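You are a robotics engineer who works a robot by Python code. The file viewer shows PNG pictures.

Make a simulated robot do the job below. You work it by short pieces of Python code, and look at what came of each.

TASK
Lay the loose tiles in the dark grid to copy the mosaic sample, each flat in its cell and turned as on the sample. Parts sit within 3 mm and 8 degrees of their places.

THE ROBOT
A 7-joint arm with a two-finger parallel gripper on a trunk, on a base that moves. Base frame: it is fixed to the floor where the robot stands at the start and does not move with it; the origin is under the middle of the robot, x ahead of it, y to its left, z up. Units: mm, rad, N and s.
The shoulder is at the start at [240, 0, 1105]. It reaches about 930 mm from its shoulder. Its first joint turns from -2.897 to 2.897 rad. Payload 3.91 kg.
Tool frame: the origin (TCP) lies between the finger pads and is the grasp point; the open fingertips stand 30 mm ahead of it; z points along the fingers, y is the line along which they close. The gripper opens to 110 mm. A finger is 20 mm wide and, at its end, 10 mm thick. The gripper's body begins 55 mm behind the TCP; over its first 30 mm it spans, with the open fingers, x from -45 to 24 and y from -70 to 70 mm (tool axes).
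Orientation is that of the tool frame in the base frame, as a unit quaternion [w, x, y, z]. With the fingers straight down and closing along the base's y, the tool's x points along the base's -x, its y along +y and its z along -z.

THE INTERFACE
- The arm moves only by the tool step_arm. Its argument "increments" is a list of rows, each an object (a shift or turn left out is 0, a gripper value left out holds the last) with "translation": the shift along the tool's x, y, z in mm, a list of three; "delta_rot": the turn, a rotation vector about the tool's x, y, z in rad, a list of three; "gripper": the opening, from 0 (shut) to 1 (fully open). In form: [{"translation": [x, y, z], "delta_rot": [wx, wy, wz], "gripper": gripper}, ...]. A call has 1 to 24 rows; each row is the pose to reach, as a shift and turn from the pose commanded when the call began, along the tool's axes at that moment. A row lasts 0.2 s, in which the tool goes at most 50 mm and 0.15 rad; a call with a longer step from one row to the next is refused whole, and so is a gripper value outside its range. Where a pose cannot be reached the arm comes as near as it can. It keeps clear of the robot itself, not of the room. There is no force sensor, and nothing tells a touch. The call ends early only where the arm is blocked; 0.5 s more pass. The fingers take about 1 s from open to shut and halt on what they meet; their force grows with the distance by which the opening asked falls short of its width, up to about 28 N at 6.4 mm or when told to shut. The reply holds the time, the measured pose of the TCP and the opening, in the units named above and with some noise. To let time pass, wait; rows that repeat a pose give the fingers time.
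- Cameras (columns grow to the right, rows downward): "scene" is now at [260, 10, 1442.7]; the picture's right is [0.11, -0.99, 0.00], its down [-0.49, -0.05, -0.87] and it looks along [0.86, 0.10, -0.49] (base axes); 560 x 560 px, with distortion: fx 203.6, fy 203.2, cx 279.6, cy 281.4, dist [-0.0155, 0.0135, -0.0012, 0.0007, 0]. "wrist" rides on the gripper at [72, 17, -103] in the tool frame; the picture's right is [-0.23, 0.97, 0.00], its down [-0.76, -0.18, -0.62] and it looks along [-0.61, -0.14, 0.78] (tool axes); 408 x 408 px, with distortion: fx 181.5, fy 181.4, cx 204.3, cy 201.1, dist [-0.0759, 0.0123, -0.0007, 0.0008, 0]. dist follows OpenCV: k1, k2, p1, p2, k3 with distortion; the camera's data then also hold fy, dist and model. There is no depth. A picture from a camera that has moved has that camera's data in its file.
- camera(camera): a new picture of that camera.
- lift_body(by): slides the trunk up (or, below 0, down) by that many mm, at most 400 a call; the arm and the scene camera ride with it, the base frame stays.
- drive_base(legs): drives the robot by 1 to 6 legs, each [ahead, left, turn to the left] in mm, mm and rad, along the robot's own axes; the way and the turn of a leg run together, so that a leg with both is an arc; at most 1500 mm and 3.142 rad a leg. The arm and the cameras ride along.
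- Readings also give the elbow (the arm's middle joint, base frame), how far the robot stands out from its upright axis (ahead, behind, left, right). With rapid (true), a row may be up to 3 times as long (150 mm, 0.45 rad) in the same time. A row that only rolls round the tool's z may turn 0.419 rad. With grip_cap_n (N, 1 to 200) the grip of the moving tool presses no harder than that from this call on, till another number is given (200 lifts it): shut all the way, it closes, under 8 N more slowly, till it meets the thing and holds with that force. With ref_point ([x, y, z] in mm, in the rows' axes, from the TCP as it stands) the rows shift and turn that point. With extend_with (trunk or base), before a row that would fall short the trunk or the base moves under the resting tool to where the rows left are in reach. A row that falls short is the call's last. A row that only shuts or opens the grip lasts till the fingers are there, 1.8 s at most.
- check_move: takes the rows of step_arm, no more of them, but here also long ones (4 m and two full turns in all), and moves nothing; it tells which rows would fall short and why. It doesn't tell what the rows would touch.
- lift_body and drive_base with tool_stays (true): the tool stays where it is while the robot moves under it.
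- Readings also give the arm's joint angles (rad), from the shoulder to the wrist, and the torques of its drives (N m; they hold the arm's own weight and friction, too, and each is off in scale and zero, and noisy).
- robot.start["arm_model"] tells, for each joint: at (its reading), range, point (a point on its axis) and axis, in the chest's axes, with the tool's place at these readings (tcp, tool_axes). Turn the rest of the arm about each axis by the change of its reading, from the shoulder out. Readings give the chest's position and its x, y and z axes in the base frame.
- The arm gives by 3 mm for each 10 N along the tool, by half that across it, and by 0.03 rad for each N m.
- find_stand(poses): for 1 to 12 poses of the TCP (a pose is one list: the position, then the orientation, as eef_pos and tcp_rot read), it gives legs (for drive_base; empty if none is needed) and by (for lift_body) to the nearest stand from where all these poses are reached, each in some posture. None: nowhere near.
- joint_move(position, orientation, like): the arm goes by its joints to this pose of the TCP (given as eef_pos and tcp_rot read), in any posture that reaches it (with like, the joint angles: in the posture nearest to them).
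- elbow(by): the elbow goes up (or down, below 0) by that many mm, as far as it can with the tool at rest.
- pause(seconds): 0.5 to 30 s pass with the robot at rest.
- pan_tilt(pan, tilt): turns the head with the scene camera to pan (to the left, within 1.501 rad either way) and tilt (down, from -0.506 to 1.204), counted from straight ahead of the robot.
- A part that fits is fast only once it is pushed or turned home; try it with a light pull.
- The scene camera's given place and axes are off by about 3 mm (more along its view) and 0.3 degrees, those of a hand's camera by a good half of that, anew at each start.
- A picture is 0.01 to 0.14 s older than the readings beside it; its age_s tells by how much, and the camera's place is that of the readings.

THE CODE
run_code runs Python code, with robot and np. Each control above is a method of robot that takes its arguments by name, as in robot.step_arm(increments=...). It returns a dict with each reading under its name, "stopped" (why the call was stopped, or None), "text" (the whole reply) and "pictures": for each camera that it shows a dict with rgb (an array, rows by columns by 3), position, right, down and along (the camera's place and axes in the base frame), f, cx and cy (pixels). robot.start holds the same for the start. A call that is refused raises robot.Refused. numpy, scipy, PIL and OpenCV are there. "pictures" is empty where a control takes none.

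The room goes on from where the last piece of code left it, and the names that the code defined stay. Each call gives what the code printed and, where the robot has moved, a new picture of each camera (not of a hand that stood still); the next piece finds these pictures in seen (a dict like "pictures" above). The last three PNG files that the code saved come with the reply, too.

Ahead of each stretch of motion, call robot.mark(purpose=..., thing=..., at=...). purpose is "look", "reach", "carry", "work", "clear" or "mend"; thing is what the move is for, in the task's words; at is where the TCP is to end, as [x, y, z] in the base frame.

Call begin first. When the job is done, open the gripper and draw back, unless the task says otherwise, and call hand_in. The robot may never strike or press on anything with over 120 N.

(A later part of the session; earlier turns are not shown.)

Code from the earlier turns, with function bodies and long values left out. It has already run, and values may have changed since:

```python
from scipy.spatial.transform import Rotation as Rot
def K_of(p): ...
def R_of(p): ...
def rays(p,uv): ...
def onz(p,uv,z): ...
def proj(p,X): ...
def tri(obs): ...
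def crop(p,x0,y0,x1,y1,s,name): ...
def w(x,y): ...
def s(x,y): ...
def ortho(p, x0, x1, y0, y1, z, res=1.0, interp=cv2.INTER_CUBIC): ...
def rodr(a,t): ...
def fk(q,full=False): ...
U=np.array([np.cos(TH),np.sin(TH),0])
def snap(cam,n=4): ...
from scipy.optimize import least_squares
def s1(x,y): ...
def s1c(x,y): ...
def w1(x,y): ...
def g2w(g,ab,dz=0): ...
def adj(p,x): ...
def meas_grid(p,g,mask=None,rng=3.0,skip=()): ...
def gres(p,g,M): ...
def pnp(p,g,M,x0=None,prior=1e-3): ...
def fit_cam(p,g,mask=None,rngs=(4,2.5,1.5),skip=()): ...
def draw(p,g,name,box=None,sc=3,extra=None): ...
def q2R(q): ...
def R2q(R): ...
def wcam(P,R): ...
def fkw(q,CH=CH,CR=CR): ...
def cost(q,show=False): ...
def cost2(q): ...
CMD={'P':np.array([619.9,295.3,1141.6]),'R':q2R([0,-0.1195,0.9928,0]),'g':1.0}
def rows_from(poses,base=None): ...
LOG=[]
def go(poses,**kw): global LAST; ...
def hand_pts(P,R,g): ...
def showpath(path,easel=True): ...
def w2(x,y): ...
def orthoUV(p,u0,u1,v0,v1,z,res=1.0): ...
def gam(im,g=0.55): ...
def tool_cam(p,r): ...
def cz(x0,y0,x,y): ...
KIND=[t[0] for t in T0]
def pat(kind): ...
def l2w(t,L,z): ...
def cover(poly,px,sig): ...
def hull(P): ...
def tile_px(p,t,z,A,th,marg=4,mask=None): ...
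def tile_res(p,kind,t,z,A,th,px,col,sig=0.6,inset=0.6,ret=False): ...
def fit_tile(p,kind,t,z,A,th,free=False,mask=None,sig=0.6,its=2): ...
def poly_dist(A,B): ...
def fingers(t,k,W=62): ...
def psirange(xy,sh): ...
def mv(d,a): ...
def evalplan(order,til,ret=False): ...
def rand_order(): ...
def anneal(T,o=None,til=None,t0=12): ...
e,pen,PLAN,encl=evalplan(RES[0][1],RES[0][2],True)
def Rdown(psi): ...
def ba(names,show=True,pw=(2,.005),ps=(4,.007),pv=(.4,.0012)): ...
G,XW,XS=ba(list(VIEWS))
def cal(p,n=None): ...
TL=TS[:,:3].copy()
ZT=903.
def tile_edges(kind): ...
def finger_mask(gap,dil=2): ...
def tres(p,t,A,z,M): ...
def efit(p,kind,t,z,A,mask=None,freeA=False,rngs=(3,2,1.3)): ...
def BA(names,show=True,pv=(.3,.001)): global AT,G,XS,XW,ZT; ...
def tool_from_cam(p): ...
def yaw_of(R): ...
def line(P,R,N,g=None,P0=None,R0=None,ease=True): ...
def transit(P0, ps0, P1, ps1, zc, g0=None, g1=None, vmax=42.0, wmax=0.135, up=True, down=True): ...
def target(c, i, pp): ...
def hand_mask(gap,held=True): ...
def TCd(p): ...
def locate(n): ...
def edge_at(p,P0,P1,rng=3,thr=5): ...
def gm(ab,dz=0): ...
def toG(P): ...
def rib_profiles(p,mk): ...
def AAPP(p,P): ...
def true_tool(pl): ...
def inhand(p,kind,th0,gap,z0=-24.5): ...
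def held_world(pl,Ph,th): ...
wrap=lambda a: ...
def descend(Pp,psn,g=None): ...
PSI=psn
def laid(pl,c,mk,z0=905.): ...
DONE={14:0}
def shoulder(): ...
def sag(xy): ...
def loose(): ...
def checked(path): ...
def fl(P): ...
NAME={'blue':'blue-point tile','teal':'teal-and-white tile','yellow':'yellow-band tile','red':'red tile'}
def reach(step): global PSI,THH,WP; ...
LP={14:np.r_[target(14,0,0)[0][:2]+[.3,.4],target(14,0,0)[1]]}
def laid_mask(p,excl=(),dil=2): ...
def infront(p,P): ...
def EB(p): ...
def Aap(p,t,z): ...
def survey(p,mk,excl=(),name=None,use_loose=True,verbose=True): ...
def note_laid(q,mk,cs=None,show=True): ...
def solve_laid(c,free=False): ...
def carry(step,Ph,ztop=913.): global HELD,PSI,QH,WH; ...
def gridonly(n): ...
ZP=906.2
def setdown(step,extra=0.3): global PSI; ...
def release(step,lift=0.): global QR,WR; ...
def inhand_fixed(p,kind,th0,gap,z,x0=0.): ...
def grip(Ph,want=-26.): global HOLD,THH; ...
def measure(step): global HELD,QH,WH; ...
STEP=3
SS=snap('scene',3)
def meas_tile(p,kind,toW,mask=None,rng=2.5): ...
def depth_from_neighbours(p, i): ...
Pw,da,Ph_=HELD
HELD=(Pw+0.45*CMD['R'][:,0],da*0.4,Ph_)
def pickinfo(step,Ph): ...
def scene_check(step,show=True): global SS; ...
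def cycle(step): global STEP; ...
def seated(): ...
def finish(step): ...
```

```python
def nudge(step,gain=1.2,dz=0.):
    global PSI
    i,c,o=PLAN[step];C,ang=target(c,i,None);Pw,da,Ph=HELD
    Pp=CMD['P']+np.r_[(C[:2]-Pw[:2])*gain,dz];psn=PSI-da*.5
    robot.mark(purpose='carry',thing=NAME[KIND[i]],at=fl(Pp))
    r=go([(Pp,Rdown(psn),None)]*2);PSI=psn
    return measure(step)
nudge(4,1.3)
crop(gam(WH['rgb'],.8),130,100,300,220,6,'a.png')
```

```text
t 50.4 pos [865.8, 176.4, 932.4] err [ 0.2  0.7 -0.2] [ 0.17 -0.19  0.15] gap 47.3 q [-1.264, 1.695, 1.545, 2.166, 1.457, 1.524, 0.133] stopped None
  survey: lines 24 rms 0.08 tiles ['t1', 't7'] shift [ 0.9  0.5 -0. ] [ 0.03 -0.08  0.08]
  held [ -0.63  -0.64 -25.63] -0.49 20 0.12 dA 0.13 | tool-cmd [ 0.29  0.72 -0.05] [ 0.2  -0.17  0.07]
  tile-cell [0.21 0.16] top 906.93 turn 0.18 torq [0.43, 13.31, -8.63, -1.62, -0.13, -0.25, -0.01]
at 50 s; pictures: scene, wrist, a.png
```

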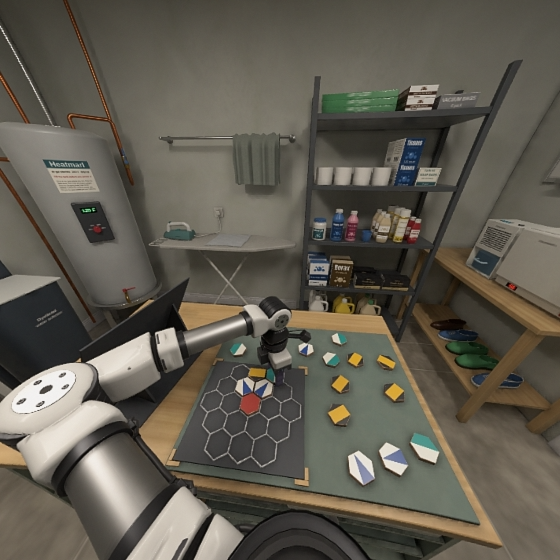

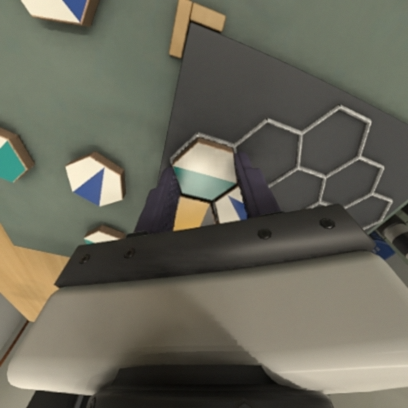

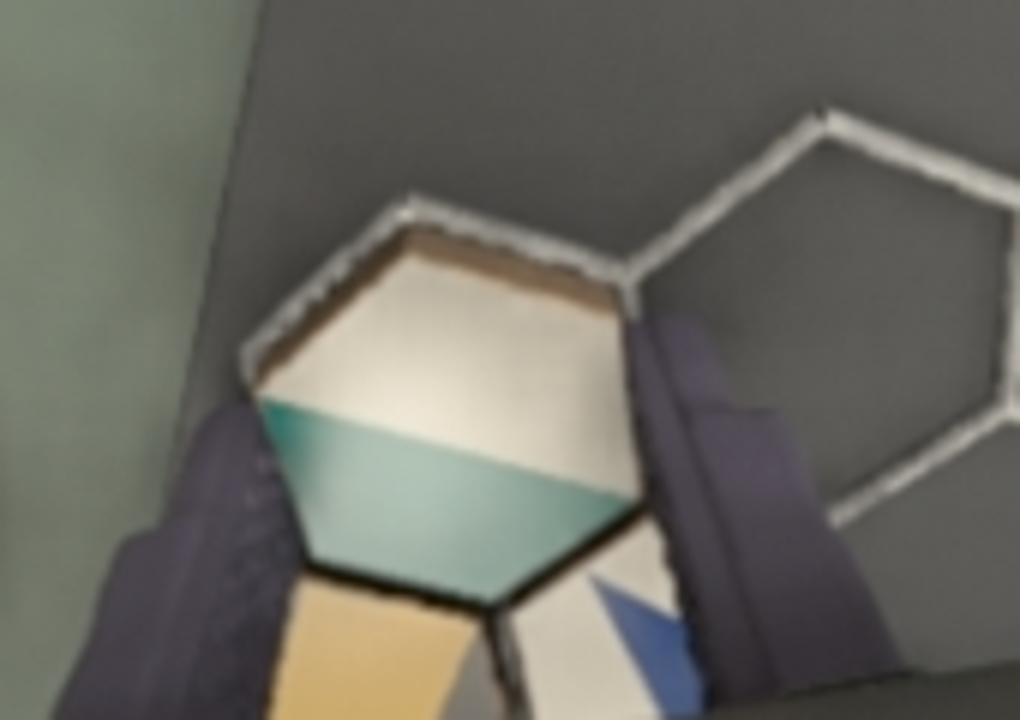

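```python
MEAN=np.array([-.2,.85])
def setdown(step,extra=0.2):
    global PSI
    i,c,o=PLAN[step];C,ang=target(c,i,None);Pw,da,Ph=HELD
    e=(true_tool(QH)[0]-CMD['P'])[:2]
    dxy=C[:2]-Pw[:2]+0.2*(e-MEAN)+[-.1,.05]
    Pp=CMD['P']+np.r_[dxy,ZP+extra-Pw[2]];psn=PSI-da;P0=CMD['P']
    assert np.linalg.norm((Pp-P0)[:2])<3.5 and abs(da)<.05
    rows=[(np.r_[Pp[:2],P0[2]+(Pp[2]-P0[2])*fz],Rdown(psn),None) for fz in (.25,.7,1)]
    robot.mark(purpose='carry',thing=NAME[KIND[i]],at=fl(Pp))
    r=go(rows);PSI=psn
    return measure(step)
BIAS=np.array([.1,-.8,0.3])
release(4);crop(gam(WR['rgb'],.8),130,100,300,220,4,'a.png')
cycle(5);crop(gam(WH['rgb'],.8),130,100,300,220,4,'c.png')
```

```text
t 51.1 pos [865.8, 176.3, 932.4] err [ 0.2  0.6 -0.2] [ 0.21 -0.09  0.15] gap 60.3 q [-1.264, 1.695, 1.545, 2.166, 1.457, 1.524, 0.133] stopped None
  survey: lines 27 rms 0.18 tiles ['c14', 'c17', 't1', 't7'] shift [0.7 0.3 0.3] [ 0.03 -0.01 -0.04]
  laid {'at_z0': array([0.28, 0.39]), 'bysize': array([  0.58,  -0.09, 907.16]), 'ang': np.float64(0.16), 'n': 28, 'rms': np.float64(0.11)}
t 53.6 pos [1082.1, 14.4, 927.9] err [-0.6  1.1 -0.5] [ 0.05  0.47 -0.34] gap 60.3 q [-0.487, 1.695, 1.637, 1.461, 1.44, 1.524, -0.017] stopped None
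tile 4 teal clear 28 in tool [  0.55  -0.88 -25.75] turn 0.72 27 0.14 torq [-1.05, 18.34, -9.07, -1.18, -0.05, -0.09, -0.04] elbow [793.6, 228.2, 1146.8]
  depth [26.   25.75 25.65] -> [  0.49  -0.87 -25.86]
t 54.7 pos [1082.0, 14.4, 927.8] err [-0.7  1.1 -0.6] [0.08 0.22 0.13] gap 47.6 q [-0.487, 1.695, 1.637, 1.461, 1.44, 1.524, -0.026] stopped None
  gripped [  0.36  -0.7  -25.86] 0.37 20 0.13 dA 0.21
t 57.9 pos [740.5, 305.1, 938.3] err [-0.7 -0.8 -1.2] [ 0.14 -0.18 -0.05] gap 47.3 q [-1.759, 1.592, 1.466, 2.232, 1.489, 1.639, 1.621] stopped None
  survey: lines 29 rms 0.22 tiles ['c14', 'c13', 'c17', 'c9', 't1', 't6', 't7'] shift [-0.6 -0.4 -0.8] [-0.04 -0.03 -0.16]
  held [ -0.34  -1.08 -25.86] 0.62 20 0.48 dA -0.38 | tool-cmd [-0.48  0.36 -1.78] [-0.04 -0.18  0.  ]
  tile-cell [-0.52  0.32] top 911.82 turn 0.63 torq [-0.41, 13.89, -8.51, -0.69, -0.13, 0.08, -0.04]
at 58 s; pictures: scene, wrist, a.png, c.png
```

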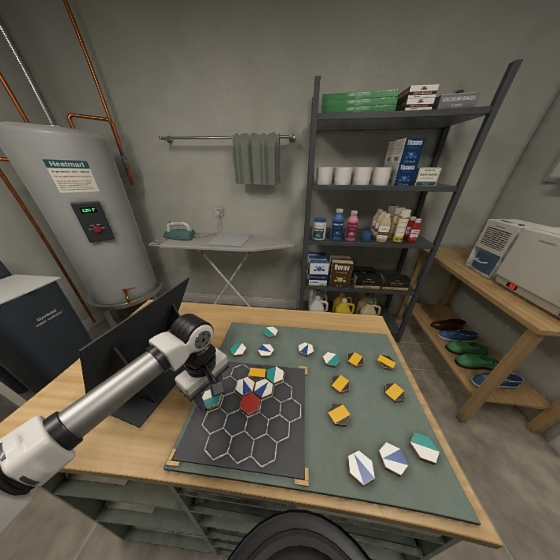

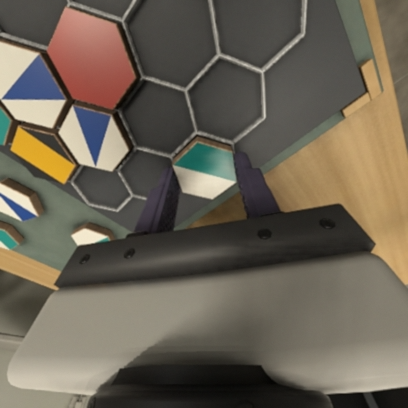

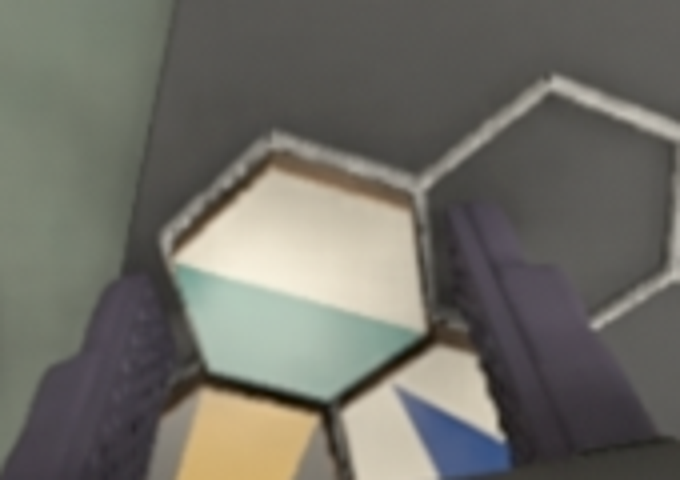

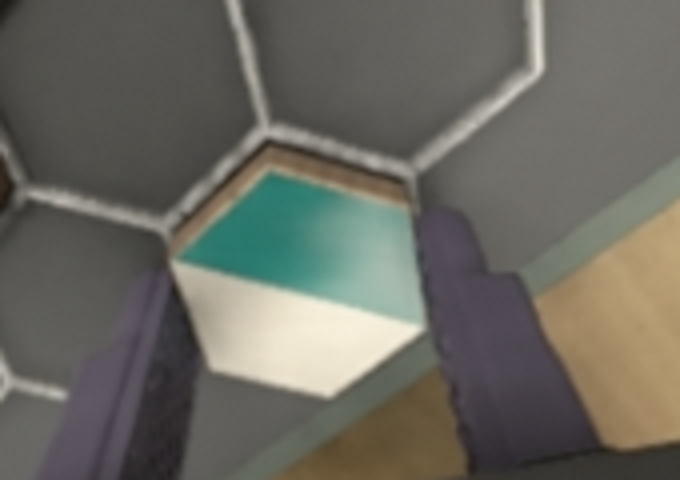

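```python
def good_edges(M,kind,t,cam):
    # drop coloured outer edges that face the camera (their pale rim biases the fit)
    L=M[:,:2];nrm=np.array([(np.cos(k*np.pi/3),np.sin(k*np.pi/3)) for k in range(6)]);d=L@nrm.T
    outer=d.max(1)>.995;n=nrm[d.argmax(1)];c,s_=np.cos(t[2]),np.sin(t[2]);nw=n@np.array([[c,s_],[-s_,c]])
    P=l2w(t,L*24,0)[:,:2];face=((cam[:2]-P)*nw).sum(1)>8
    white={'blue':L[:,0]>-.995,'teal':L[:,0]<0}.get(kind,np.zeros(len(L),bool))
    return M[~(outer&face&~white)]
def inhand_fixed(p,kind,th0,gap,z,x0=0.):
    q=TCd(p);mk=finger_mask(gap,0);x=np.array([x0,-.7,th0,AAPP(q,np.array([0,0,z]))+.08]);A0=x[3]
    for rg in (3,2,1.4):
        M=good_edges(meas_tile(q,kind,lambda L:l2w(x,L*x[3],z),mk,rg),kind,x,q['position'])
        x=least_squares(lambda y:np.r_[tres(q,y,y[3],z,M)/.3,(y[3]-A0)/.1,(y[1]+.72)/.2,(y[2]-th0)/.02],x,loss='soft_l1',f_scale=1.5,x_scale=[1,1,.04,1]).x
    return np.r_[x[:2],z],x[2],len(M),tres(q,x,x[3],z,M).std(),x[3]-A0
measure(5);
```

```text
survey: lines 29 rms 0.22 tiles ['c14', 'c13', 'c17', 'c9', 't1', 't6', 't7'] shift [-0.6 -0.3 -0.8] [-0.03 -0.03 -0.16]
  held [  0.12  -0.7  -25.86] 0.06 12 0.04 dA -0.01 | tool-cmd [-0.48  0.36 -1.78] [-0.05 -0.18  0.  ]
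  tile-cell [-0.28 -0.22] top 911.82 turn 0.07 torq [-0.41, 13.89, -8.51, -0.69, -0.13, 0.08, -0.04]
at 58 s; pictures: none, as the robot has not moved
```

```python
def inhand(p,kind,th0,gap,z0=-26.):
    q=TCd(p);mk=finger_mask(gap,0);x=np.array([0,-.7,th0,AAPP(q,np.array([0,0,z0]))]);A0=x[3]
    for rg in (4.5,2.5,1.4):
        M=meas_tile(q,kind,lambda L:l2w(x,L*x[3],z0),mk,rg)
        if rg<4: M=good_edges(M,kind,x,q['position'])
        x=least_squares(lambda y:np.r_[tres(q,y,y[3],z0,M)/.3,(y[3]-A0)/.5,y[:2]/5,(y[2]-th0)/.1],x,loss='soft_l1',f_scale=1.5,x_scale=[1,1,.04,1]).x
    cam=q['position'];P=cam+(np.r_[x[:2],z0]-cam)*A0/x[3]
    return P,x[2],len(M),tres(q,x,x[3],z0,M).std()
_mt=meas_tile
def meas_good(q,kind,t,A,z,mk,rg):
    M=meas_tile(q,kind,lambda L:l2w(t,L*A,z),mk,rg);return good_edges(M,kind,t,q['position']) if len(M) else M
if finish(5):
    cycle(6);crop(gam(WH['rgb'],.8),130,100,300,220,4,'c.png')
```

```text
t 58.9 pos [742.6, 305.9, 933.1] err [ 1.3 -0.2 -0.9] [ 0.14 -0.18  0.01] gap 47.3 q [-1.758, 1.587, 1.478, 2.231, 1.501, 1.632, 1.62] stopped None
  survey: lines 26 rms 0.19 tiles ['c14', 'c13', 'c17', 'c9', 't1', 't6', 't7'] shift [ 0.5 -0.  -2.2] [-0.07  0.02 -0.05]
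  held [  0.11  -0.72 -25.86] 0.09 12 0.04 dA -0.01 | tool-cmd [ 0.1   0.28 -0.89] [-0.02 -0.12  0.  ]
  tile-cell [ 0.39 -0.1 ] top 907.28 turn 0.02 torq [-0.95, 12.75, -8.23, -0.51, -0.18, -0.05, 0.0]
t 59.9 pos [742.6, 305.8, 933.1] err [ 1.3 -0.3 -0.9] [ 0.14 -0.18  0.01] gap 60.5 q [-1.758, 1.587, 1.478, 2.231, 1.503, 1.632, 1.62] stopped None
  survey: lines 29 rms 0.27 tiles ['c14', 'c13', 'c17', 'c9', 't1', 't6', 't7'] shift [ 0.4 -0.4 -1.8] [-0.08  0.05 -0.01]
  laid {'at_z0': array([0.45, 0.15]), 'bysize': array([  0.39,   0.03, 906.43]), 'ang': np.float64(-0.12), 'n': 28, 'rms': np.float64(0.56)}
t 62.4 pos [1031.0, 257.2, 927.6] err [ 0.4 -0.  -0.8] [-0.26 -0.02  0.22] gap 60.5 q [-0.922, 1.604, 1.545, 1.461, 1.538, 1.599, 1.765] stopped None
tile 1 teal clear 29 in tool [ -0.49  -0.64 -25.75] turn -0.65 23 0.11 torq [-1.19, 18.55, -9.21, -0.3, -0.07, -0.06, -0.03] elbow [676.3, 330.2, 1122.4]
  depth [26.   25.75 26.2 ] -> [ -0.61  -0.61 -25.96]
t 63.5 pos [1031.1, 257.1, 927.6] err [ 0.5 -0.1 -0.8] [-0.2  -0.12  0.22] gap 47.5 q [-0.922, 1.604, 1.545, 1.461, 1.539, 1.599, 1.765] stopped None
  gripped [ -0.64  -0.79 -25.96] -0.27 15 0.07 dA 0.01
t 65.5 pos [840.6, 275.1, 939.5] err [-0.1 -0.7 -0.3] [-0.18 -0.14 -0.21] gap 47.5 q [-1.452, 1.607, 1.491, 2.063, 1.499, 1.618, 1.484] stopped None
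  survey: lines 15 rms 0.23 tiles ['c14', 'c13', 'c17', 'c9', 'c18', 'c7', 't7'] shift [-0.5  0.5 -0.6] [ 0.01  0.06 -0.01]
  held [ -0.65  -0.77 -25.96] -0.28 16 0.09 dA 0.03 | tool-cmd [-0.39  0.24 -0.47] [-0.12 -0.25 -0.15]
  tile-cell [-0.28 -0.57] top 913.38 turn -0.43 torq [-0.76, 14.21, -8.95, -0.88, -0.15, 0.03, 0.04]
at 65 s; pictures: scene, wrist, a.png, c.png
```

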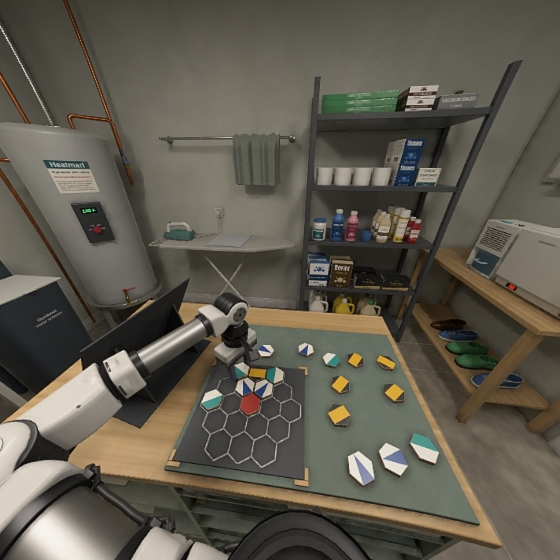

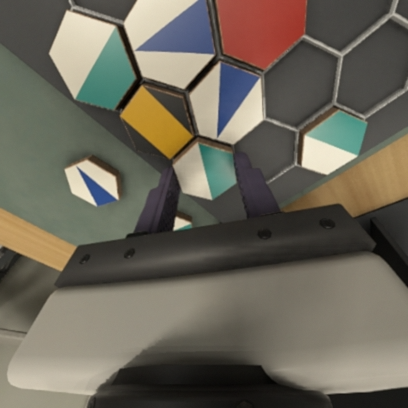

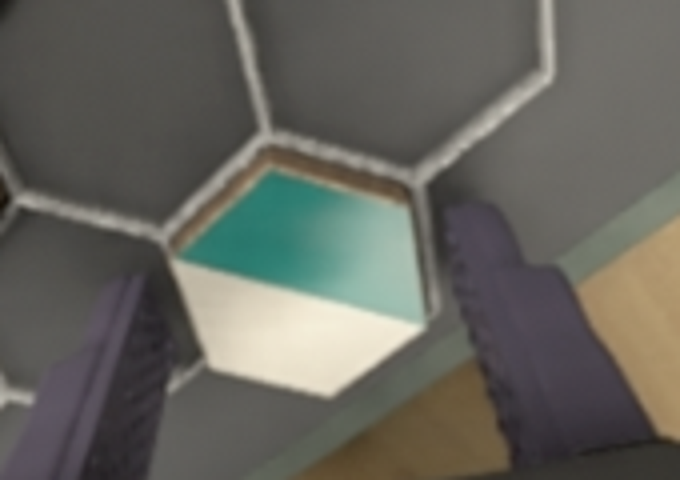

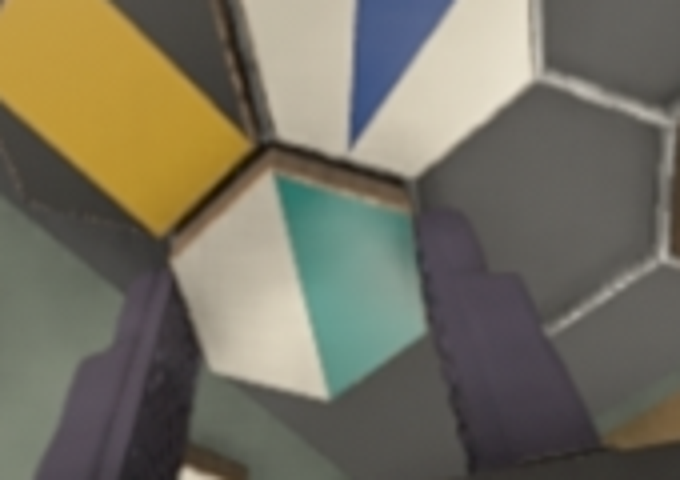

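```python
ok=finish(6)
poses=[]
for i,c,o in PLAN[7:]:
    poses+=[(np.r_[TL[i,:2],927]+100*U,np.radians(o[0])),(np.r_[target(c,0,0)[0][:2],932]+100*U,np.radians(o[1]))]
rows=[];ps_prev=PSI
for k in range(0,len(poses),2):
    (Pa,pa),(Pb,pb)=poses[k:k+2]
    seq=[(Pa,Rdown(pa),None),((Pa+Pb)/2+[0,0,40],Rdown((pa+pb)/2),None),(Pb,Rdown(pb),None)]
    print(PLAN[7+k//2][:2],robot.check_move(increments=rows_from(seq))['text'][:200])
```

```text
t 66.3 pos [841.7, 275.9, 932.9] err [ 0.8 -0.4  0.1] [ 0.32 -0.04 -0.07] gap 47.5 q [-1.447, 1.604, 1.508, 2.065, 1.517, 1.611, 1.47] stopped None
  survey: lines 14 rms 0.26 tiles ['c14', 'c13', 'c17', 'c9', 'c18', 'c7', 't7'] shift [-0.  -0.1 -0.4] [0.02 0.09 0.01]
  held [ -0.61  -0.75 -25.96] -0.4 16 0.06 dA 0.06 | tool-cmd [ 0.11 -0.04  0.18] [ 0.36 -0.05 -0.06]
  tile-cell [ 0.26 -0.18] top 907.06 turn -0.03 torq [-0.85, 13.64, -8.86, -0.72, -0.41, 0.0, 0.05]
t 67.0 pos [841.5, 276.1, 932.8] err [ 0.6 -0.2 -0. ] [-0.02 -0.16 -0.07] gap 60.3 q [-1.45, 1.602, 1.506, 2.063, 1.513, 1.609, 1.473] stopped None
  survey: lines 14 rms 0.28 tiles ['c14', 'c13', 'c17', 'c9', 'c18', 'c7', 't7'] shift [ 0.5 -1.6  0.2] [0.01 0.05 0.05]
  laid {'at_z0': array([ 0.2, -0.1]), 'bysize': array([  0.05,  -0.38, 906.74]), 'ang': np.float64(-0.03), 'n': 28, 'rms': np.float64(0.18)}
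(7, 5) every row is in reach
(17, 4) every row is in reach
(10, 15) every row is in reach
(13, 1) every row is in reach
(12, 12) every row is in reach
(6, 11) every row is in reach
(9, 0) every row is in reach
(16, 2) every row is in reach
(14, 6) every row is in reach
(11, 3) every row is in reach
(8, 10) every row is in reach
(18, 8) every row is in reach
at 67 s; pictures: scene, wrist, a.png
```

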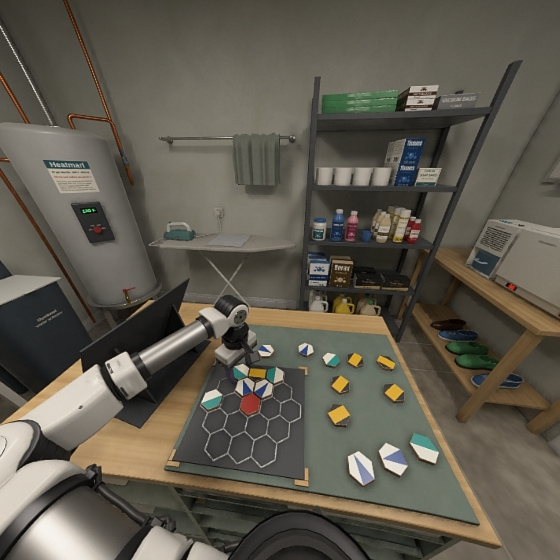

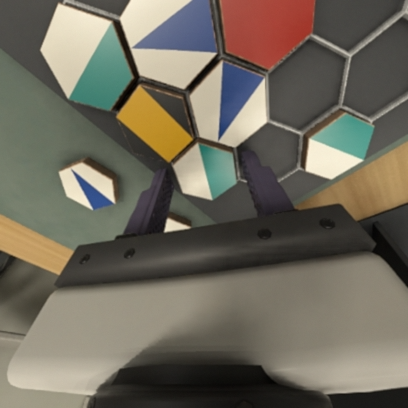

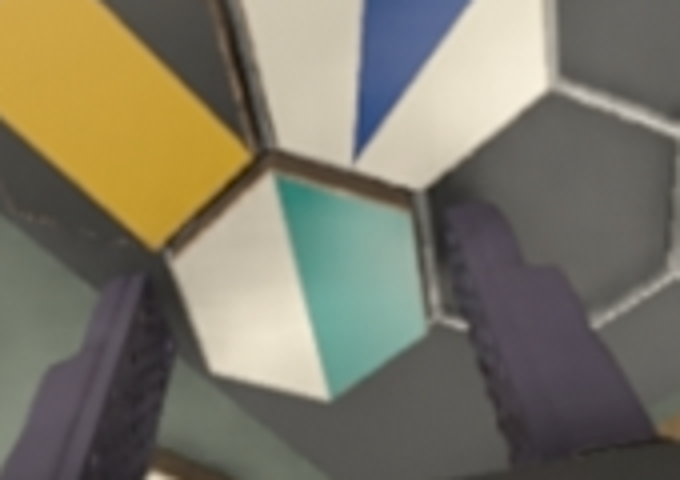

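```python
STEP=7;Ph,th=reach(7);P=pickinfo(7,Ph);Pq=grip(P)
C,ang=target(5,0,0)
robot.mark(purpose='carry',thing=NAME['blue'],at=[float(C[0]),float(C[1]),932.])
P0=CMD['P'].copy();d=(C+100*U-P0);d[2]=0
rows=[(P0+d*f_+[0,0,h],Rdown(PSI-np.radians(36)*f_),None) for f_,h in((0,14),(.12,32),(.33,40),(.54,41),(.7,41),(.78,41))]
showpath(rows,False);checked(rows)
r=go(rows);PSI=PSI-np.radians(36)*.78
Wa=snap('wrist',2);qa=survey(Wa,hand_mask(47.4),excl=(('t',7),));ea=true_tool(qa)[0]-CMD['P'];print('tool-cmd',ea)
b0=np.array(r['robot x, y, heading']);ax0=np.array(r['chest axes'][0])
r=robot.drive_base(legs=[[-100.,0.,0.]]);LAST=r;print(r['text'])
b1=np.array(r['robot x, y, heading']);ax1=np.array(r['chest axes'][0])
dth=np.arctan2(ax1[1],ax1[0])-np.arctan2(ax0[1],ax0[0]);Rb=Rot.from_euler('z',dth).as_matrix()
CMD['P']=np.r_[b1[:2],0]+Rb@(CMD['P']-np.r_[b0[:2],0]);CMD['R']=Rb@CMD['R'];PSI+=dth
print(CMD['P'],np.array(r['eef_pos'])-CMD['P'],np.degrees(dth))
Wb=snap('wrist',2);qb=survey(Wb,hand_mask(47.4),excl=(('t',7),));Pt,Rt=true_tool(qb);print('tool-cmd',Pt-CMD['P'],np.degrees(Rot.from_matrix(Rt@CMD['R'].T).as_rotvec()))
```

```text
t 68.7 pos [944.1, 239.8, 928.4] err [-0.3  0.2  0.5] [-0.22  0.29 -0.02] gap 60.3 q [-1.138, 1.634, 1.548, 1.813, 1.501, 1.578, 0.792] stopped None
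tile 7 blue clear 61 in tool [  0.6   -0.61 -29.55] turn 0.43 32 0.13 torq [-1.19, 15.7, -9.25, -0.56, -0.08, -0.04, 0.02] elbow [601.4, 359.1, 1126.7]
  depth [25.99 29.55] -> [  1.47  -0.8  -27.96]
  height set by -1.9582550658484053
t 70.0 pos [944.9, 239.8, 925.8] err [ 0.5  0.2 -0.2] [-0.16 -0.03 -0.02] gap 47.4 q [-1.14, 1.63, 1.553, 1.815, 1.506, 1.574, 0.792] stopped None
  gripped [ -0.96  -0.5  -26.  ] 0.23 24 0.16 dA 0.3
[944. 240. 940.] 14 0.0 None 
[930. 234. 958.] 24 0.075 None 
[905. 224. 966.] 28 0.132 None 
[880. 215. 967.] 27 0.132 None 
[861. 207. 967.] 21 0.101 None 
[851. 203. 967.] 10 0.05 None 
t 71.7 pos [851.5, 203.1, 966.8] err [ 0.6 -0.3 -0.2] [-0.09 -0.07 -0.08] gap 47.0 q [-1.34, 1.663, 1.431, 2.154, 1.419, 1.634, 1.131] stopped None
  survey: lines 51 rms 0.22 tiles ['c14', 'c13', 'c9', 'c18', 'c7', 't8'] shift [-0.4 -0.  -0.7] [-0.01 -0.13 -0.01]
tool-cmd [-0.17011926  0.05367546 -0.48490434]
time_s: 73.1
eef_pos: [753.1, 179.0, 967.1]
tcp_rot: [0.001, -0.654, 0.756, 0.0]
finger_gap: 47.0
joint angles: [-1.34, 1.663, 1.431, 2.154, 1.419, 1.634, 1.129]
joint torques: [-1.05, 13.82, -8.74, -1.25, -0.02, -0.07, -0.01]
elbow: [434.2, 348.8, 1142.8]
trunk travel left (down, up): [-620.0, 62.0]
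robot x, y, heading: [168.3, -65.5, 0.242]
stands out: [686.0, 340.0, 409.0, 340.0]
chest position: [306.4, -32.5, 1105.8]
chest axes: [[0.9714, 0.2376, 0.0004], [-0.2376, 0.9714, 0.0], [-0.0004, -0.0001, 1.0]]
head pan, tilt: [0.11, 0.517]
[746.02737935 182.49393798 966.97092959] [ 7.07262065 -3.49393798  0.12907041] 0.0
  survey: lines 61 rms 0.14 tiles ['c14', 'c13', 'c18', 't8'] shift [0.5 0.6 0.7] [ 0.02 -0.04 -0.14]
tool-cmd [ 6.98732033 -2.87938296 -0.76180628] [-0.08571679 -0.21651058  0.09383061]
at 73 s; pictures: scene, wrist
```

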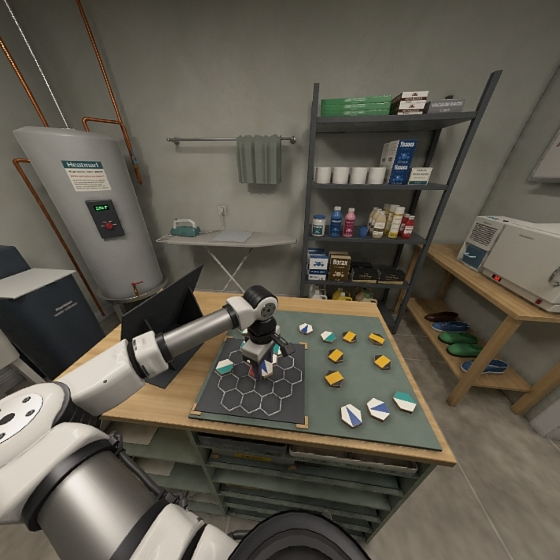

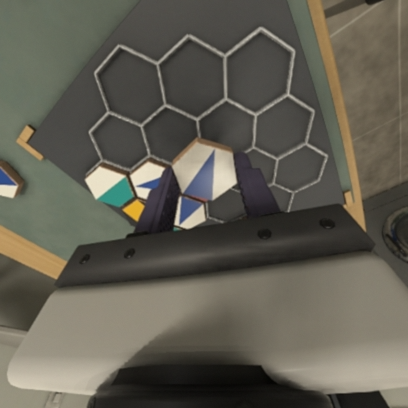

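```python
for l in LOG[-16:]: print(l['time_s'],l['robot x, y, heading'],l['chest position'],l['chest axes'][0],l['trunk travel left (down, up)'])
print(b0,b1)
ps_=[robot.camera(camera='wrist')['pictures']['wrist'] for k in range(3)]
print([p['age_s'] for p in ps_],[p['position'] for p in ps_],WP['all_pos'],WP['age_s'])
crop(gam(WP['rgb'],.8),140,110,280,220,7,'a.png')
print(inhand(Wb,'blue',THH,47.0),inhand(Wa,'blue',THH,47.0))
```

```text
49.7 [273.2, -44.6, 0.239] [403.7, -9.9, 1105.1] [0.9713, 0.2377, 0.0001] [-620.0, 62.0]
50.4 [273.2, -44.7, 0.238] [403.8, -10.0, 1105.1] [0.9714, 0.2376, 0.0] [-620.0, 62.0]
51.1 [273.2, -44.7, 0.238] [403.8, -10.1, 1105.1] [0.9714, 0.2375, 0.0] [-620.0, 62.0]
53.6 [273.2, -44.6, 0.238] [403.8, -10.1, 1105.1] [0.9714, 0.2376, 0.0] [-620.0, 62.0]
54.7 [273.2, -44.6, 0.238] [403.8, -10.1, 1105.1] [0.9714, 0.2376, 0.0] [-620.0, 62.0]
57.9 [273.3, -44.6, 0.238] [404.2, -8.9, 1103.6] [0.9714, 0.2376, 0.0] [-620.0, 62.0]
58.9 [273.2, -44.6, 0.238] [404.2, -8.8, 1103.6] [0.9714, 0.2376, -0.0001] [-620.0, 62.0]
59.9 [273.2, -44.7, 0.238] [404.1, -8.9, 1103.6] [0.9714, 0.2376, 0.0] [-620.0, 62.0]
62.4 [273.2, -44.7, 0.238] [403.8, -9.9, 1108.6] [0.9714, 0.2376, 0.0] [-620.0, 62.0]
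63.5 [273.2, -44.6, 0.238] [403.8, -9.9, 1108.6] [0.9714, 0.2376, 0.0] [-620.0, 62.0]
65.5 [273.2, -44.6, 0.238] [404.7, -8.0, 1105.9] [0.9714, 0.2376, -0.0001] [-620.0, 62.0]
66.3 [273.2, -44.6, 0.238] [404.6, -8.1, 1106.0] [0.9714, 0.2376, 0.0001] [-620.0, 62.0]
67.0 [273.2, -44.6, 0.238] [404.6, -8.1, 1105.9] [0.9714, 0.2376, 0.0] [-620.0, 62.0]
68.7 [273.2, -44.7, 0.238] [404.2, -10.1, 1105.2] [0.9714, 0.2376, -0.0001] [-620.0, 62.0]
70.0 [273.2, -44.6, 0.238] [404.1, -10.1, 1105.2] [0.9714, 0.2376, 0.0] [-620.0, 62.0]
71.7 [273.2, -44.6, 0.238] [404.2, -10.1, 1105.2] [0.9714, 0.2376, -0.0001] [-620.0, 62.0]
[273.2   -44.6     0.238] [168.3   -65.5     0.242]
[0.126, 0.126, 0.126] [array([ 725.6,  109.9, 1069.4]), array([ 725.6,  109.9, 1069.4]), array([ 725.6,  109.9, 1069.4])] [array([ 953.8,  165.7, 1030.7]), array([ 953.8,  165.7, 1030.7]), array([ 953.8,  165.7, 1030.7])] 0.126
(array([  0.52687867,  -0.66472178, -22.81417778]), np.float64(-0.5167672123962528), 24, np.float64(0.4050332277763373)) (array([ -0.03705456,  -0.65512924, -24.2928941 ]), np.float64(-0.5173758899857692), 23, np.float64(0.23110244472643804))
at 73 s; pictures: a.png
```

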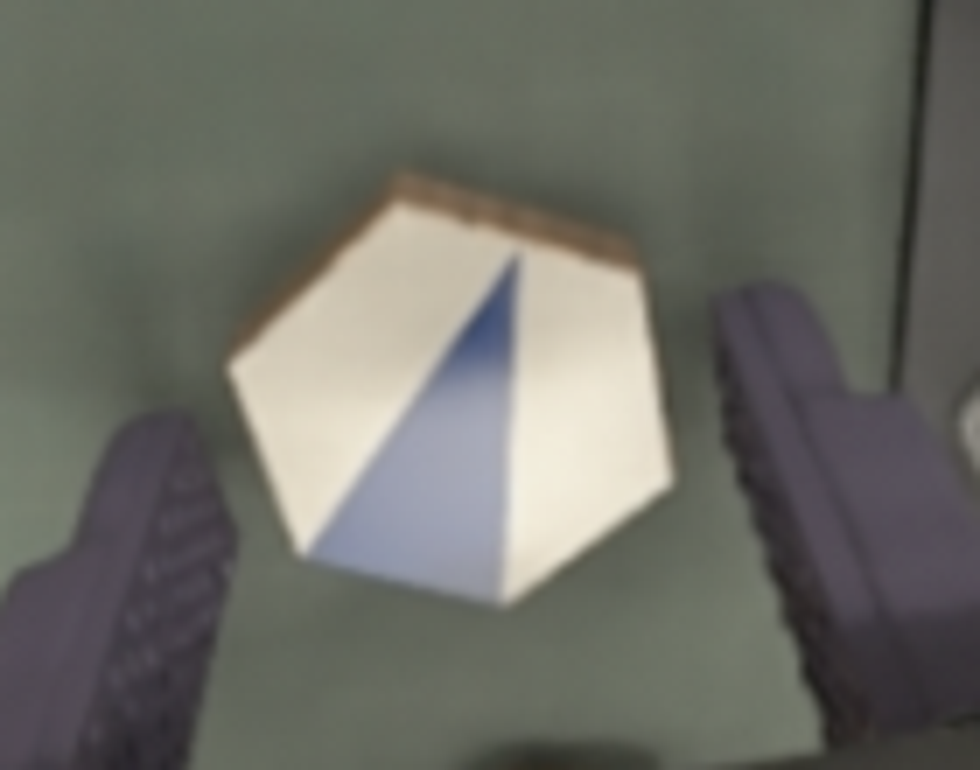

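```python
CMD['P']=Pt-ea
HOLD,th,n_,e,dA=inhand_fixed(Wa,'blue',THH,47.0,-24.6,0);print(HOLD,np.degrees(th-THH),n_,e,dA)
_transit=transit
def transit(P0,ps0,P1,ps1,zc,g0=None,g1=None,**k):
    p=_transit(P0,ps0,P1+[0,0,.8],ps1,zc,g0,g1,**k)
    return p+[(P1,Rdown(ps1),g1)]
def setdown(step,extra=0.2):
    global PSI
    i,c,o=PLAN[step];C,ang=target(c,i,None);Pw,da,Ph=HELD
    e=(true_tool(QH)[0]-CMD['P'])[:2]
    dxy=C[:2]-Pw[:2]+0.1*(e-MEAN)+[-.15,.05]
    Pp=CMD['P']+np.r_[dxy,ZP+extra-Pw[2]];psn=PSI-da;P0=CMD['P']
    assert np.linalg.norm((Pp-P0)[:2])<3.5 and abs(da)<.05
    rows=[(np.r_[Pp[:2],P0[2]+(Pp[2]-P0[2])*fz],Rdown(psn),None) for fz in (.25,.65,.93,1)]
    robot.mark(purpose='carry',thing=NAME[KIND[i]],at=fl(Pp))
    r=go(rows);PSI=psn
    return measure(step)
MEAN=np.array([-.2,.4]);BIAS=np.array([.1,-.4,0.3])
C,ang=target(5,7,None);psp=G[3]+np.radians(-120)
off=Rot.from_euler('z',psp).apply([HOLD[0],-.65,0])
Pn=np.array([C[0]-off[0],C[1]-off[1],913-HOLD[2]-sag(C[:2])])+BIAS
path=transit(CMD['P'],PSI,Pn,psp,CMD['P'][2],up=False);showpath(path,False);checked(path)
robot.mark(purpose='carry',thing=NAME['blue'],at=fl(Pn-[0,0,7]))
DONE[5]=7
r=go(path);PSI=psp;measure(7)
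crop(gam(WH['rgb'],.8),130,100,300,220,4,'c.png')
```

```text
[ -0.2141353   -0.64135766 -24.6       ] 0.26599230394430773 23 0.23524981503662432 -0.009466097342503588
[738. 173. 966.] 16 0.081 None 
[729. 169. 950.] 19 0.052 None 
[728. 169. 939.] 11 0.006 None 
[728. 169. 938.] 1 0.0 None 
t 74.2 pos [728.1, 167.2, 938.3] err [ 0.  -1.6  0.1] [ 0.18 -0.44  0.04] gap 47.0 q [-1.393, 1.621, 1.482, 2.258, 1.478, 1.604, 1.225] stopped None
  survey: lines 45 rms 0.12 tiles ['c14', 'c18', 't8'] shift [-0.1 -0.9  0.5] [ 0.01 -0.23 -0.04]
  held [ -0.21  -0.62 -24.6 ] 0.4 24 0.19 dA 0.13 | tool-cmd [-0.4  -0.5  -0.53] [-0.06 -0.37  0.03]
  tile-cell [-0.11 -0.94] top 913.07 turn 0.43 torq [-1.02, 12.95, -8.24, -0.9, -0.08, -0.06, -0.03]
at 74 s; pictures: scene, wrist, c.png
```

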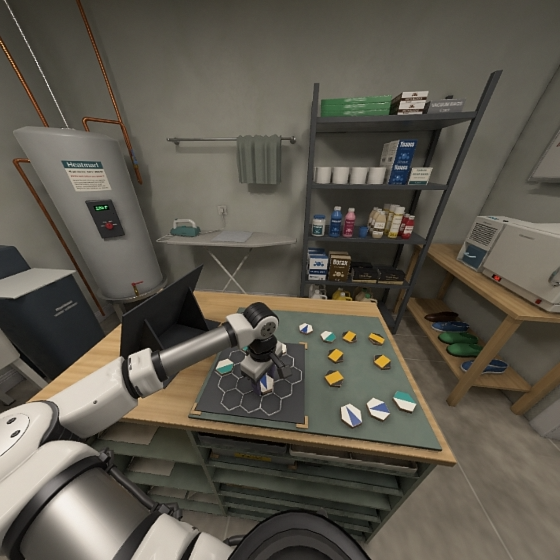

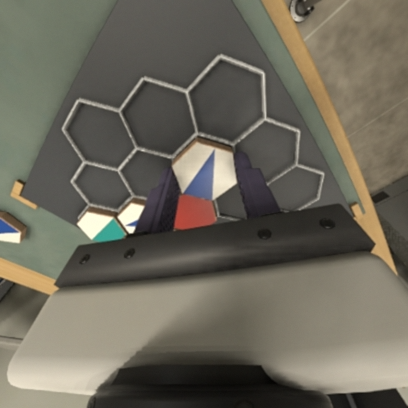

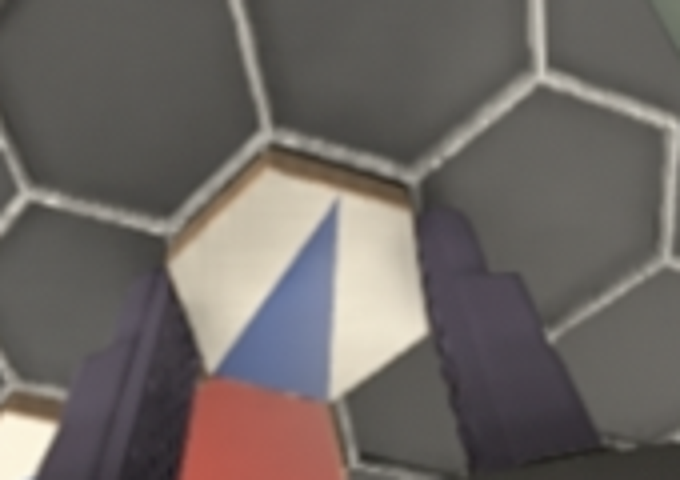

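```python
def meas_tile(p,kind,toW,mask=None,rng=2.5):
    M=_mt(p,kind,toW,mask,rng)
    if len(M) and p['rgb'].shape[0]==408:
        a,b=toW(np.array([[0,0],[1.,0]]));M=good_edges(M,kind,[a[0],a[1],np.arctan2(b[1]-a[1],b[0]-a[0])],p['position'])
    return M
MEAN=np.array([-.2,0.]);BIAS=np.array([.1,0.1,0.3])
if finish(7):
    cycle(8);crop(gam(WH['rgb'],.8),130,100,300,220,4,'c.png')
```

```text
t 75.3 pos [728.0, 170.1, 932.5] err [0.  0.4 1. ] [ 0.04 -0.25  0.06] gap 47.0 q [-1.395, 1.614, 1.497, 2.257, 1.494, 1.597, 1.237] stopped None
  survey: lines 45 rms 0.13 tiles ['c14', 'c18', 't8'] shift [ 0.5  0.3 -1.2] [-0.03 -0.16 -0.12]
  held [ -0.23  -0.61 -24.6 ] 0.38 24 0.19 dA 0.14 | tool-cmd [-0.29 -0.07 -0.28] [-0.03 -0.4  -0.  ]
  tile-cell [-0.03  0.46] top 906.65 turn -0.05 torq [-0.53, 12.48, -8.03, -1.0, -0.07, -0.06, 0.02]
t 76.1 pos [728.0, 170.2, 932.4] err [0.  0.5 0.9] [ 0.04 -0.25  0.06] gap 60.4 q [-1.395, 1.614, 1.497, 2.257, 1.494, 1.597, 1.237] stopped None
  survey: lines 47 rms 0.20 tiles ['c18', 't8'] shift [ 0.5  0.5 -1.2] [-0.01 -0.15 -0.1 ]
  laid {'at_z0': array([-0.03,  0.13]), 'bysize': array([ -0.16,  -0.1 , 906.65]), 'ang': np.float64(-0.07), 'n': 32, 'rms': np.float64(0.2)}
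t 79.0 pos [771.4, -130.2, 925.1] err [ 0.5 -0.1 -2.3] [ 0.    0.   -0.09] gap 60.4 q [-0.552, 1.731, 1.574, 2.203, 1.442, 1.471, 0.284] stopped None
tile 17 blue clear 24 in tool [ -0.72  -0.97 -24.89] turn 0.65 28 0.15 torq [-0.75, 13.31, -8.62, -1.26, -0.22, 0.06, -0.01] elbow [677.2, 218.8, 1162.4]
  depth [26.   24.89 24.84] -> [ -0.96  -0.92 -25.31]
t 80.1 pos [771.3, -130.4, 925.5] err [ 0.4 -0.3 -1.9] [0.   0.   0.07] gap 47.5 q [-0.552, 1.733, 1.574, 2.203, 1.442, 1.471, 0.281] stopped None
  gripped [ -0.77  -0.62 -25.31] 0.36 20 0.16 dA 0.01
t 83.1 pos [714.8, 220.6, 938.6] err [-1.4  0.5 -0.3] [-0.05 -0.11 -0.01] gap 47.3 q [-1.501, 1.696, 1.522, 2.197, 1.442, 1.536, 0.351] stopped None
  survey: lines 28 rms 0.28 tiles ['c14', 'c13', 'c17', 'c9', 'c7', 'c16', 'c5'] shift [ 0.4  0.3 -0.3] [ 0.06 -0.06  0.07]
  held [ -0.8   -0.64 -25.31] 0.46 20 0.13 dA 0.04 | tool-cmd [-0.65  1.07 -0.19] [-0.04 -0.03 -0.02]
  tile-cell [-0.55  1.18] top 913.45 turn 0.44 torq [-0.68, 12.97, -8.42, -1.03, -0.1, -0.04, 0.0]
at 83 s; pictures: scene, wrist, a.png, c.png
```

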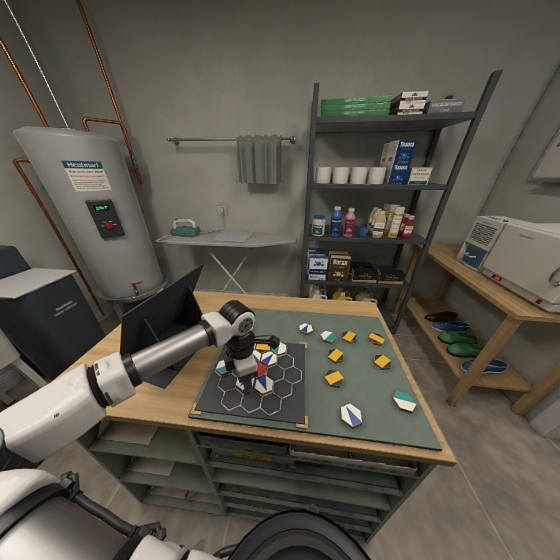

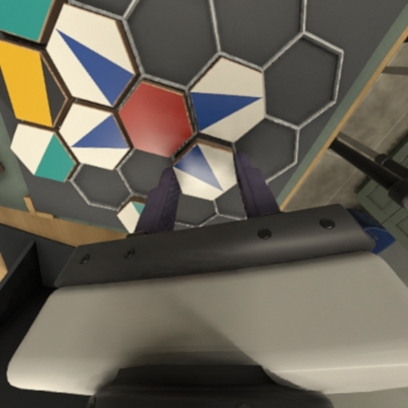

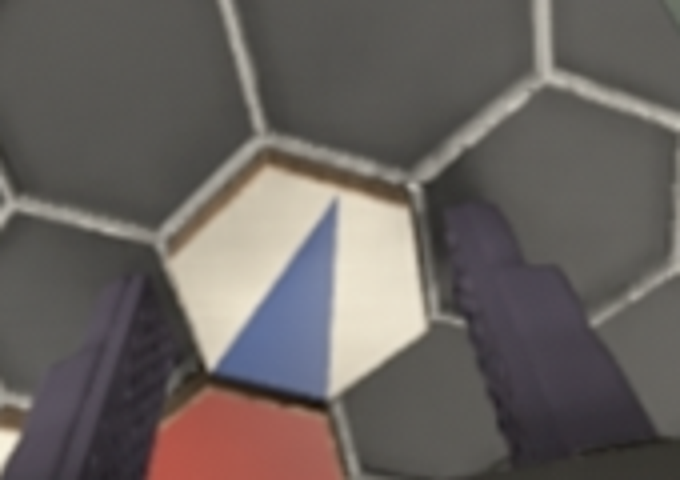

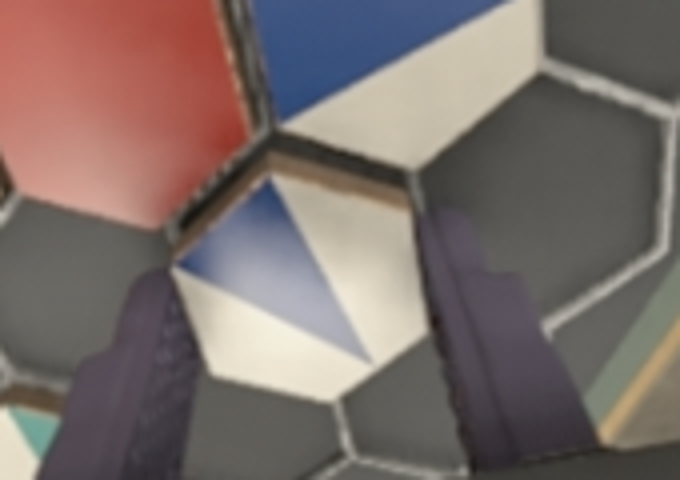

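```python
EH=[(-46,-.22,.35),(-46,.34,.31),(-46,.48,1.04),(-46,.88,.81),(14,-.56,.77),(14,-1.25,1.18),(14,-.28,.89),(14,-.6,1.1),(-46,-.93,1.04),(-46,.29,.72),(-106,-.48,.36),(-106,.1,.28),(-106,-.39,.24),(-106,.11,-.04),(-106,-.4,-.5),(-106,-.29,-.07),(-46,-.65,1.07)]
def ebias(psd):
    E=np.array(EH);a=np.radians(E[:,0]);A=np.vstack([np.c_[np.ones(len(a)),0*a,np.cos(a),-np.sin(a)],np.c_[0*a,np.ones(len(a)),np.sin(a),np.cos(a)]])
    k=np.linalg.lstsq(A,np.r_[E[:,1],E[:,2]],rcond=None)[0];a=np.radians(psd)
    return k[:2]+np.array([[np.cos(a),-np.sin(a)],[np.sin(a),np.cos(a)]])@k[2:]
print([ebias(a).round(2) for a in(-166,-106,-46,14,74)])
def cycle(step):
    global STEP,BIAS,MEAN
    STEP=step;MEAN=ebias(PLAN[step][2][1]);BIAS=np.r_[-MEAN,.3]
    Ph,th=reach(step);P=pickinfo(step,Ph);Pq=grip(P);carry(step,Pq)
    EH.append((PLAN[step][2][1],*(true_tool(QH)[0]-CMD['P'])[:2]))
    crop(gam(WH['rgb'],.8),130,100,300,220,4,'c.png')
MEAN=ebias(-46)
if finish(8): cycle(9)
```

```text
[array([-0.75, -0.22]), array([-0.14,  0.05]), array([-0.08,  0.7 ]), array([-0.61,  1.09]), array([-1.22,  0.82])]
t 84.1 pos [716.1, 219.2, 931.6] err [-0.4  0.2 -0.3] [ 0.05  0.11 -0.03] gap 47.3 q [-1.497, 1.688, 1.536, 2.201, 1.456, 1.529, 0.354] stopped None
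  survey: lines 28 rms 0.32 tiles ['c14', 'c13', 'c17', 'c9', 'c7', 'c16', 'c5'] shift [0.2 0.9 1.7] [0.03 0.06 0.03]
  held [ -0.79  -0.63 -25.31] 0.45 20 0.13 dA 0.05 | tool-cmd [-0.66  1.18  0.05] [-0.06 -0.03 -0.1 ]
  tile-cell [-0.21  0.2 ] top 906.64 turn -0.09 torq [-0.26, 13.06, -8.2, -1.2, -0.03, -0.07, -0.02]
t 84.8 pos [716.2, 219.1, 931.6] err [-0.3  0.1 -0.3] [ 0.    0.   -0.03] gap 60.4 q [-1.497, 1.688, 1.538, 2.201, 1.456, 1.527, 0.354] stopped None
  survey: lines 27 rms 0.32 tiles ['c14', 'c13', 'c17', 'c9', 'c16', 'c5'] shift [0.2 0.7 1.9] [0.04 0.05 0.03]
  laid {'at_z0': array([0.04, 0.02]), 'bysize': array([  0.16,  -0.17, 906.58]), 'ang': np.float64(-0.27), 'n': 28, 'rms': np.float64(0.12)}
t 87.8 pos [1010.3, -46.3, 930.1] err [ 0.5 -1.6  1.6] [0.21 0.25 0.11] gap 60.4 q [-0.361, 1.733, 1.7, 1.332, 1.382, 1.489, -0.86] stopped None
tile 10 yellow clear 10 in tool [ -0.27  -0.97 -28.02] turn -0.23 12 0.04 torq [-1.21, 19.63, -8.83, -1.69, -0.02, -0.1, 0.02] elbow [716.5, 164.1, 1156.9]
  depth [26.   28.02 28.73] -> [  0.22  -1.07 -27.14]
  height set by -1.1401152733865132
t 89.1 pos [1009.9, -43.7, 928.5] err [0.1 1.  1.1] [0.21 0.25 0.11] gap 47.4 q [-0.363, 1.731, 1.702, 1.332, 1.384, 1.487, -0.859] stopped None
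  gripped [ -0.61  -0.79 -26.  ] 0.19 12 0.05 dA -0.06
t 91.7 pos [828.2, 139.0, 939.6] err [ 0.2 -1.3 -0.4] [ 0.21  0.3  -0.05] gap 47.1 q [-1.087, 1.88, 1.67, 1.984, 1.321, 1.365, -1.901] stopped None
  survey: lines 18 rms 0.32 tiles ['c14', 'c13', 'c17', 'c9', 'c18', 'c5', 'c4', 't9'] shift [-1.3 -1.  -0.2] [-0.11 -0.13 -0.13]
  held [ -0.7   -0.79 -26.  ] 0.27 12 0.06 dA -0.09 | tool-cmd [-1.51  0.99  0.01] [0.11 0.42 0.1 ]
  tile-cell [-0.38  0.09] top 913.97 turn 0.36 torq [-0.25, 14.75, -8.81, -2.33, -0.05, 0.01, 0.02]
at 92 s; pictures: scene, wrist, a.png, c.png
```

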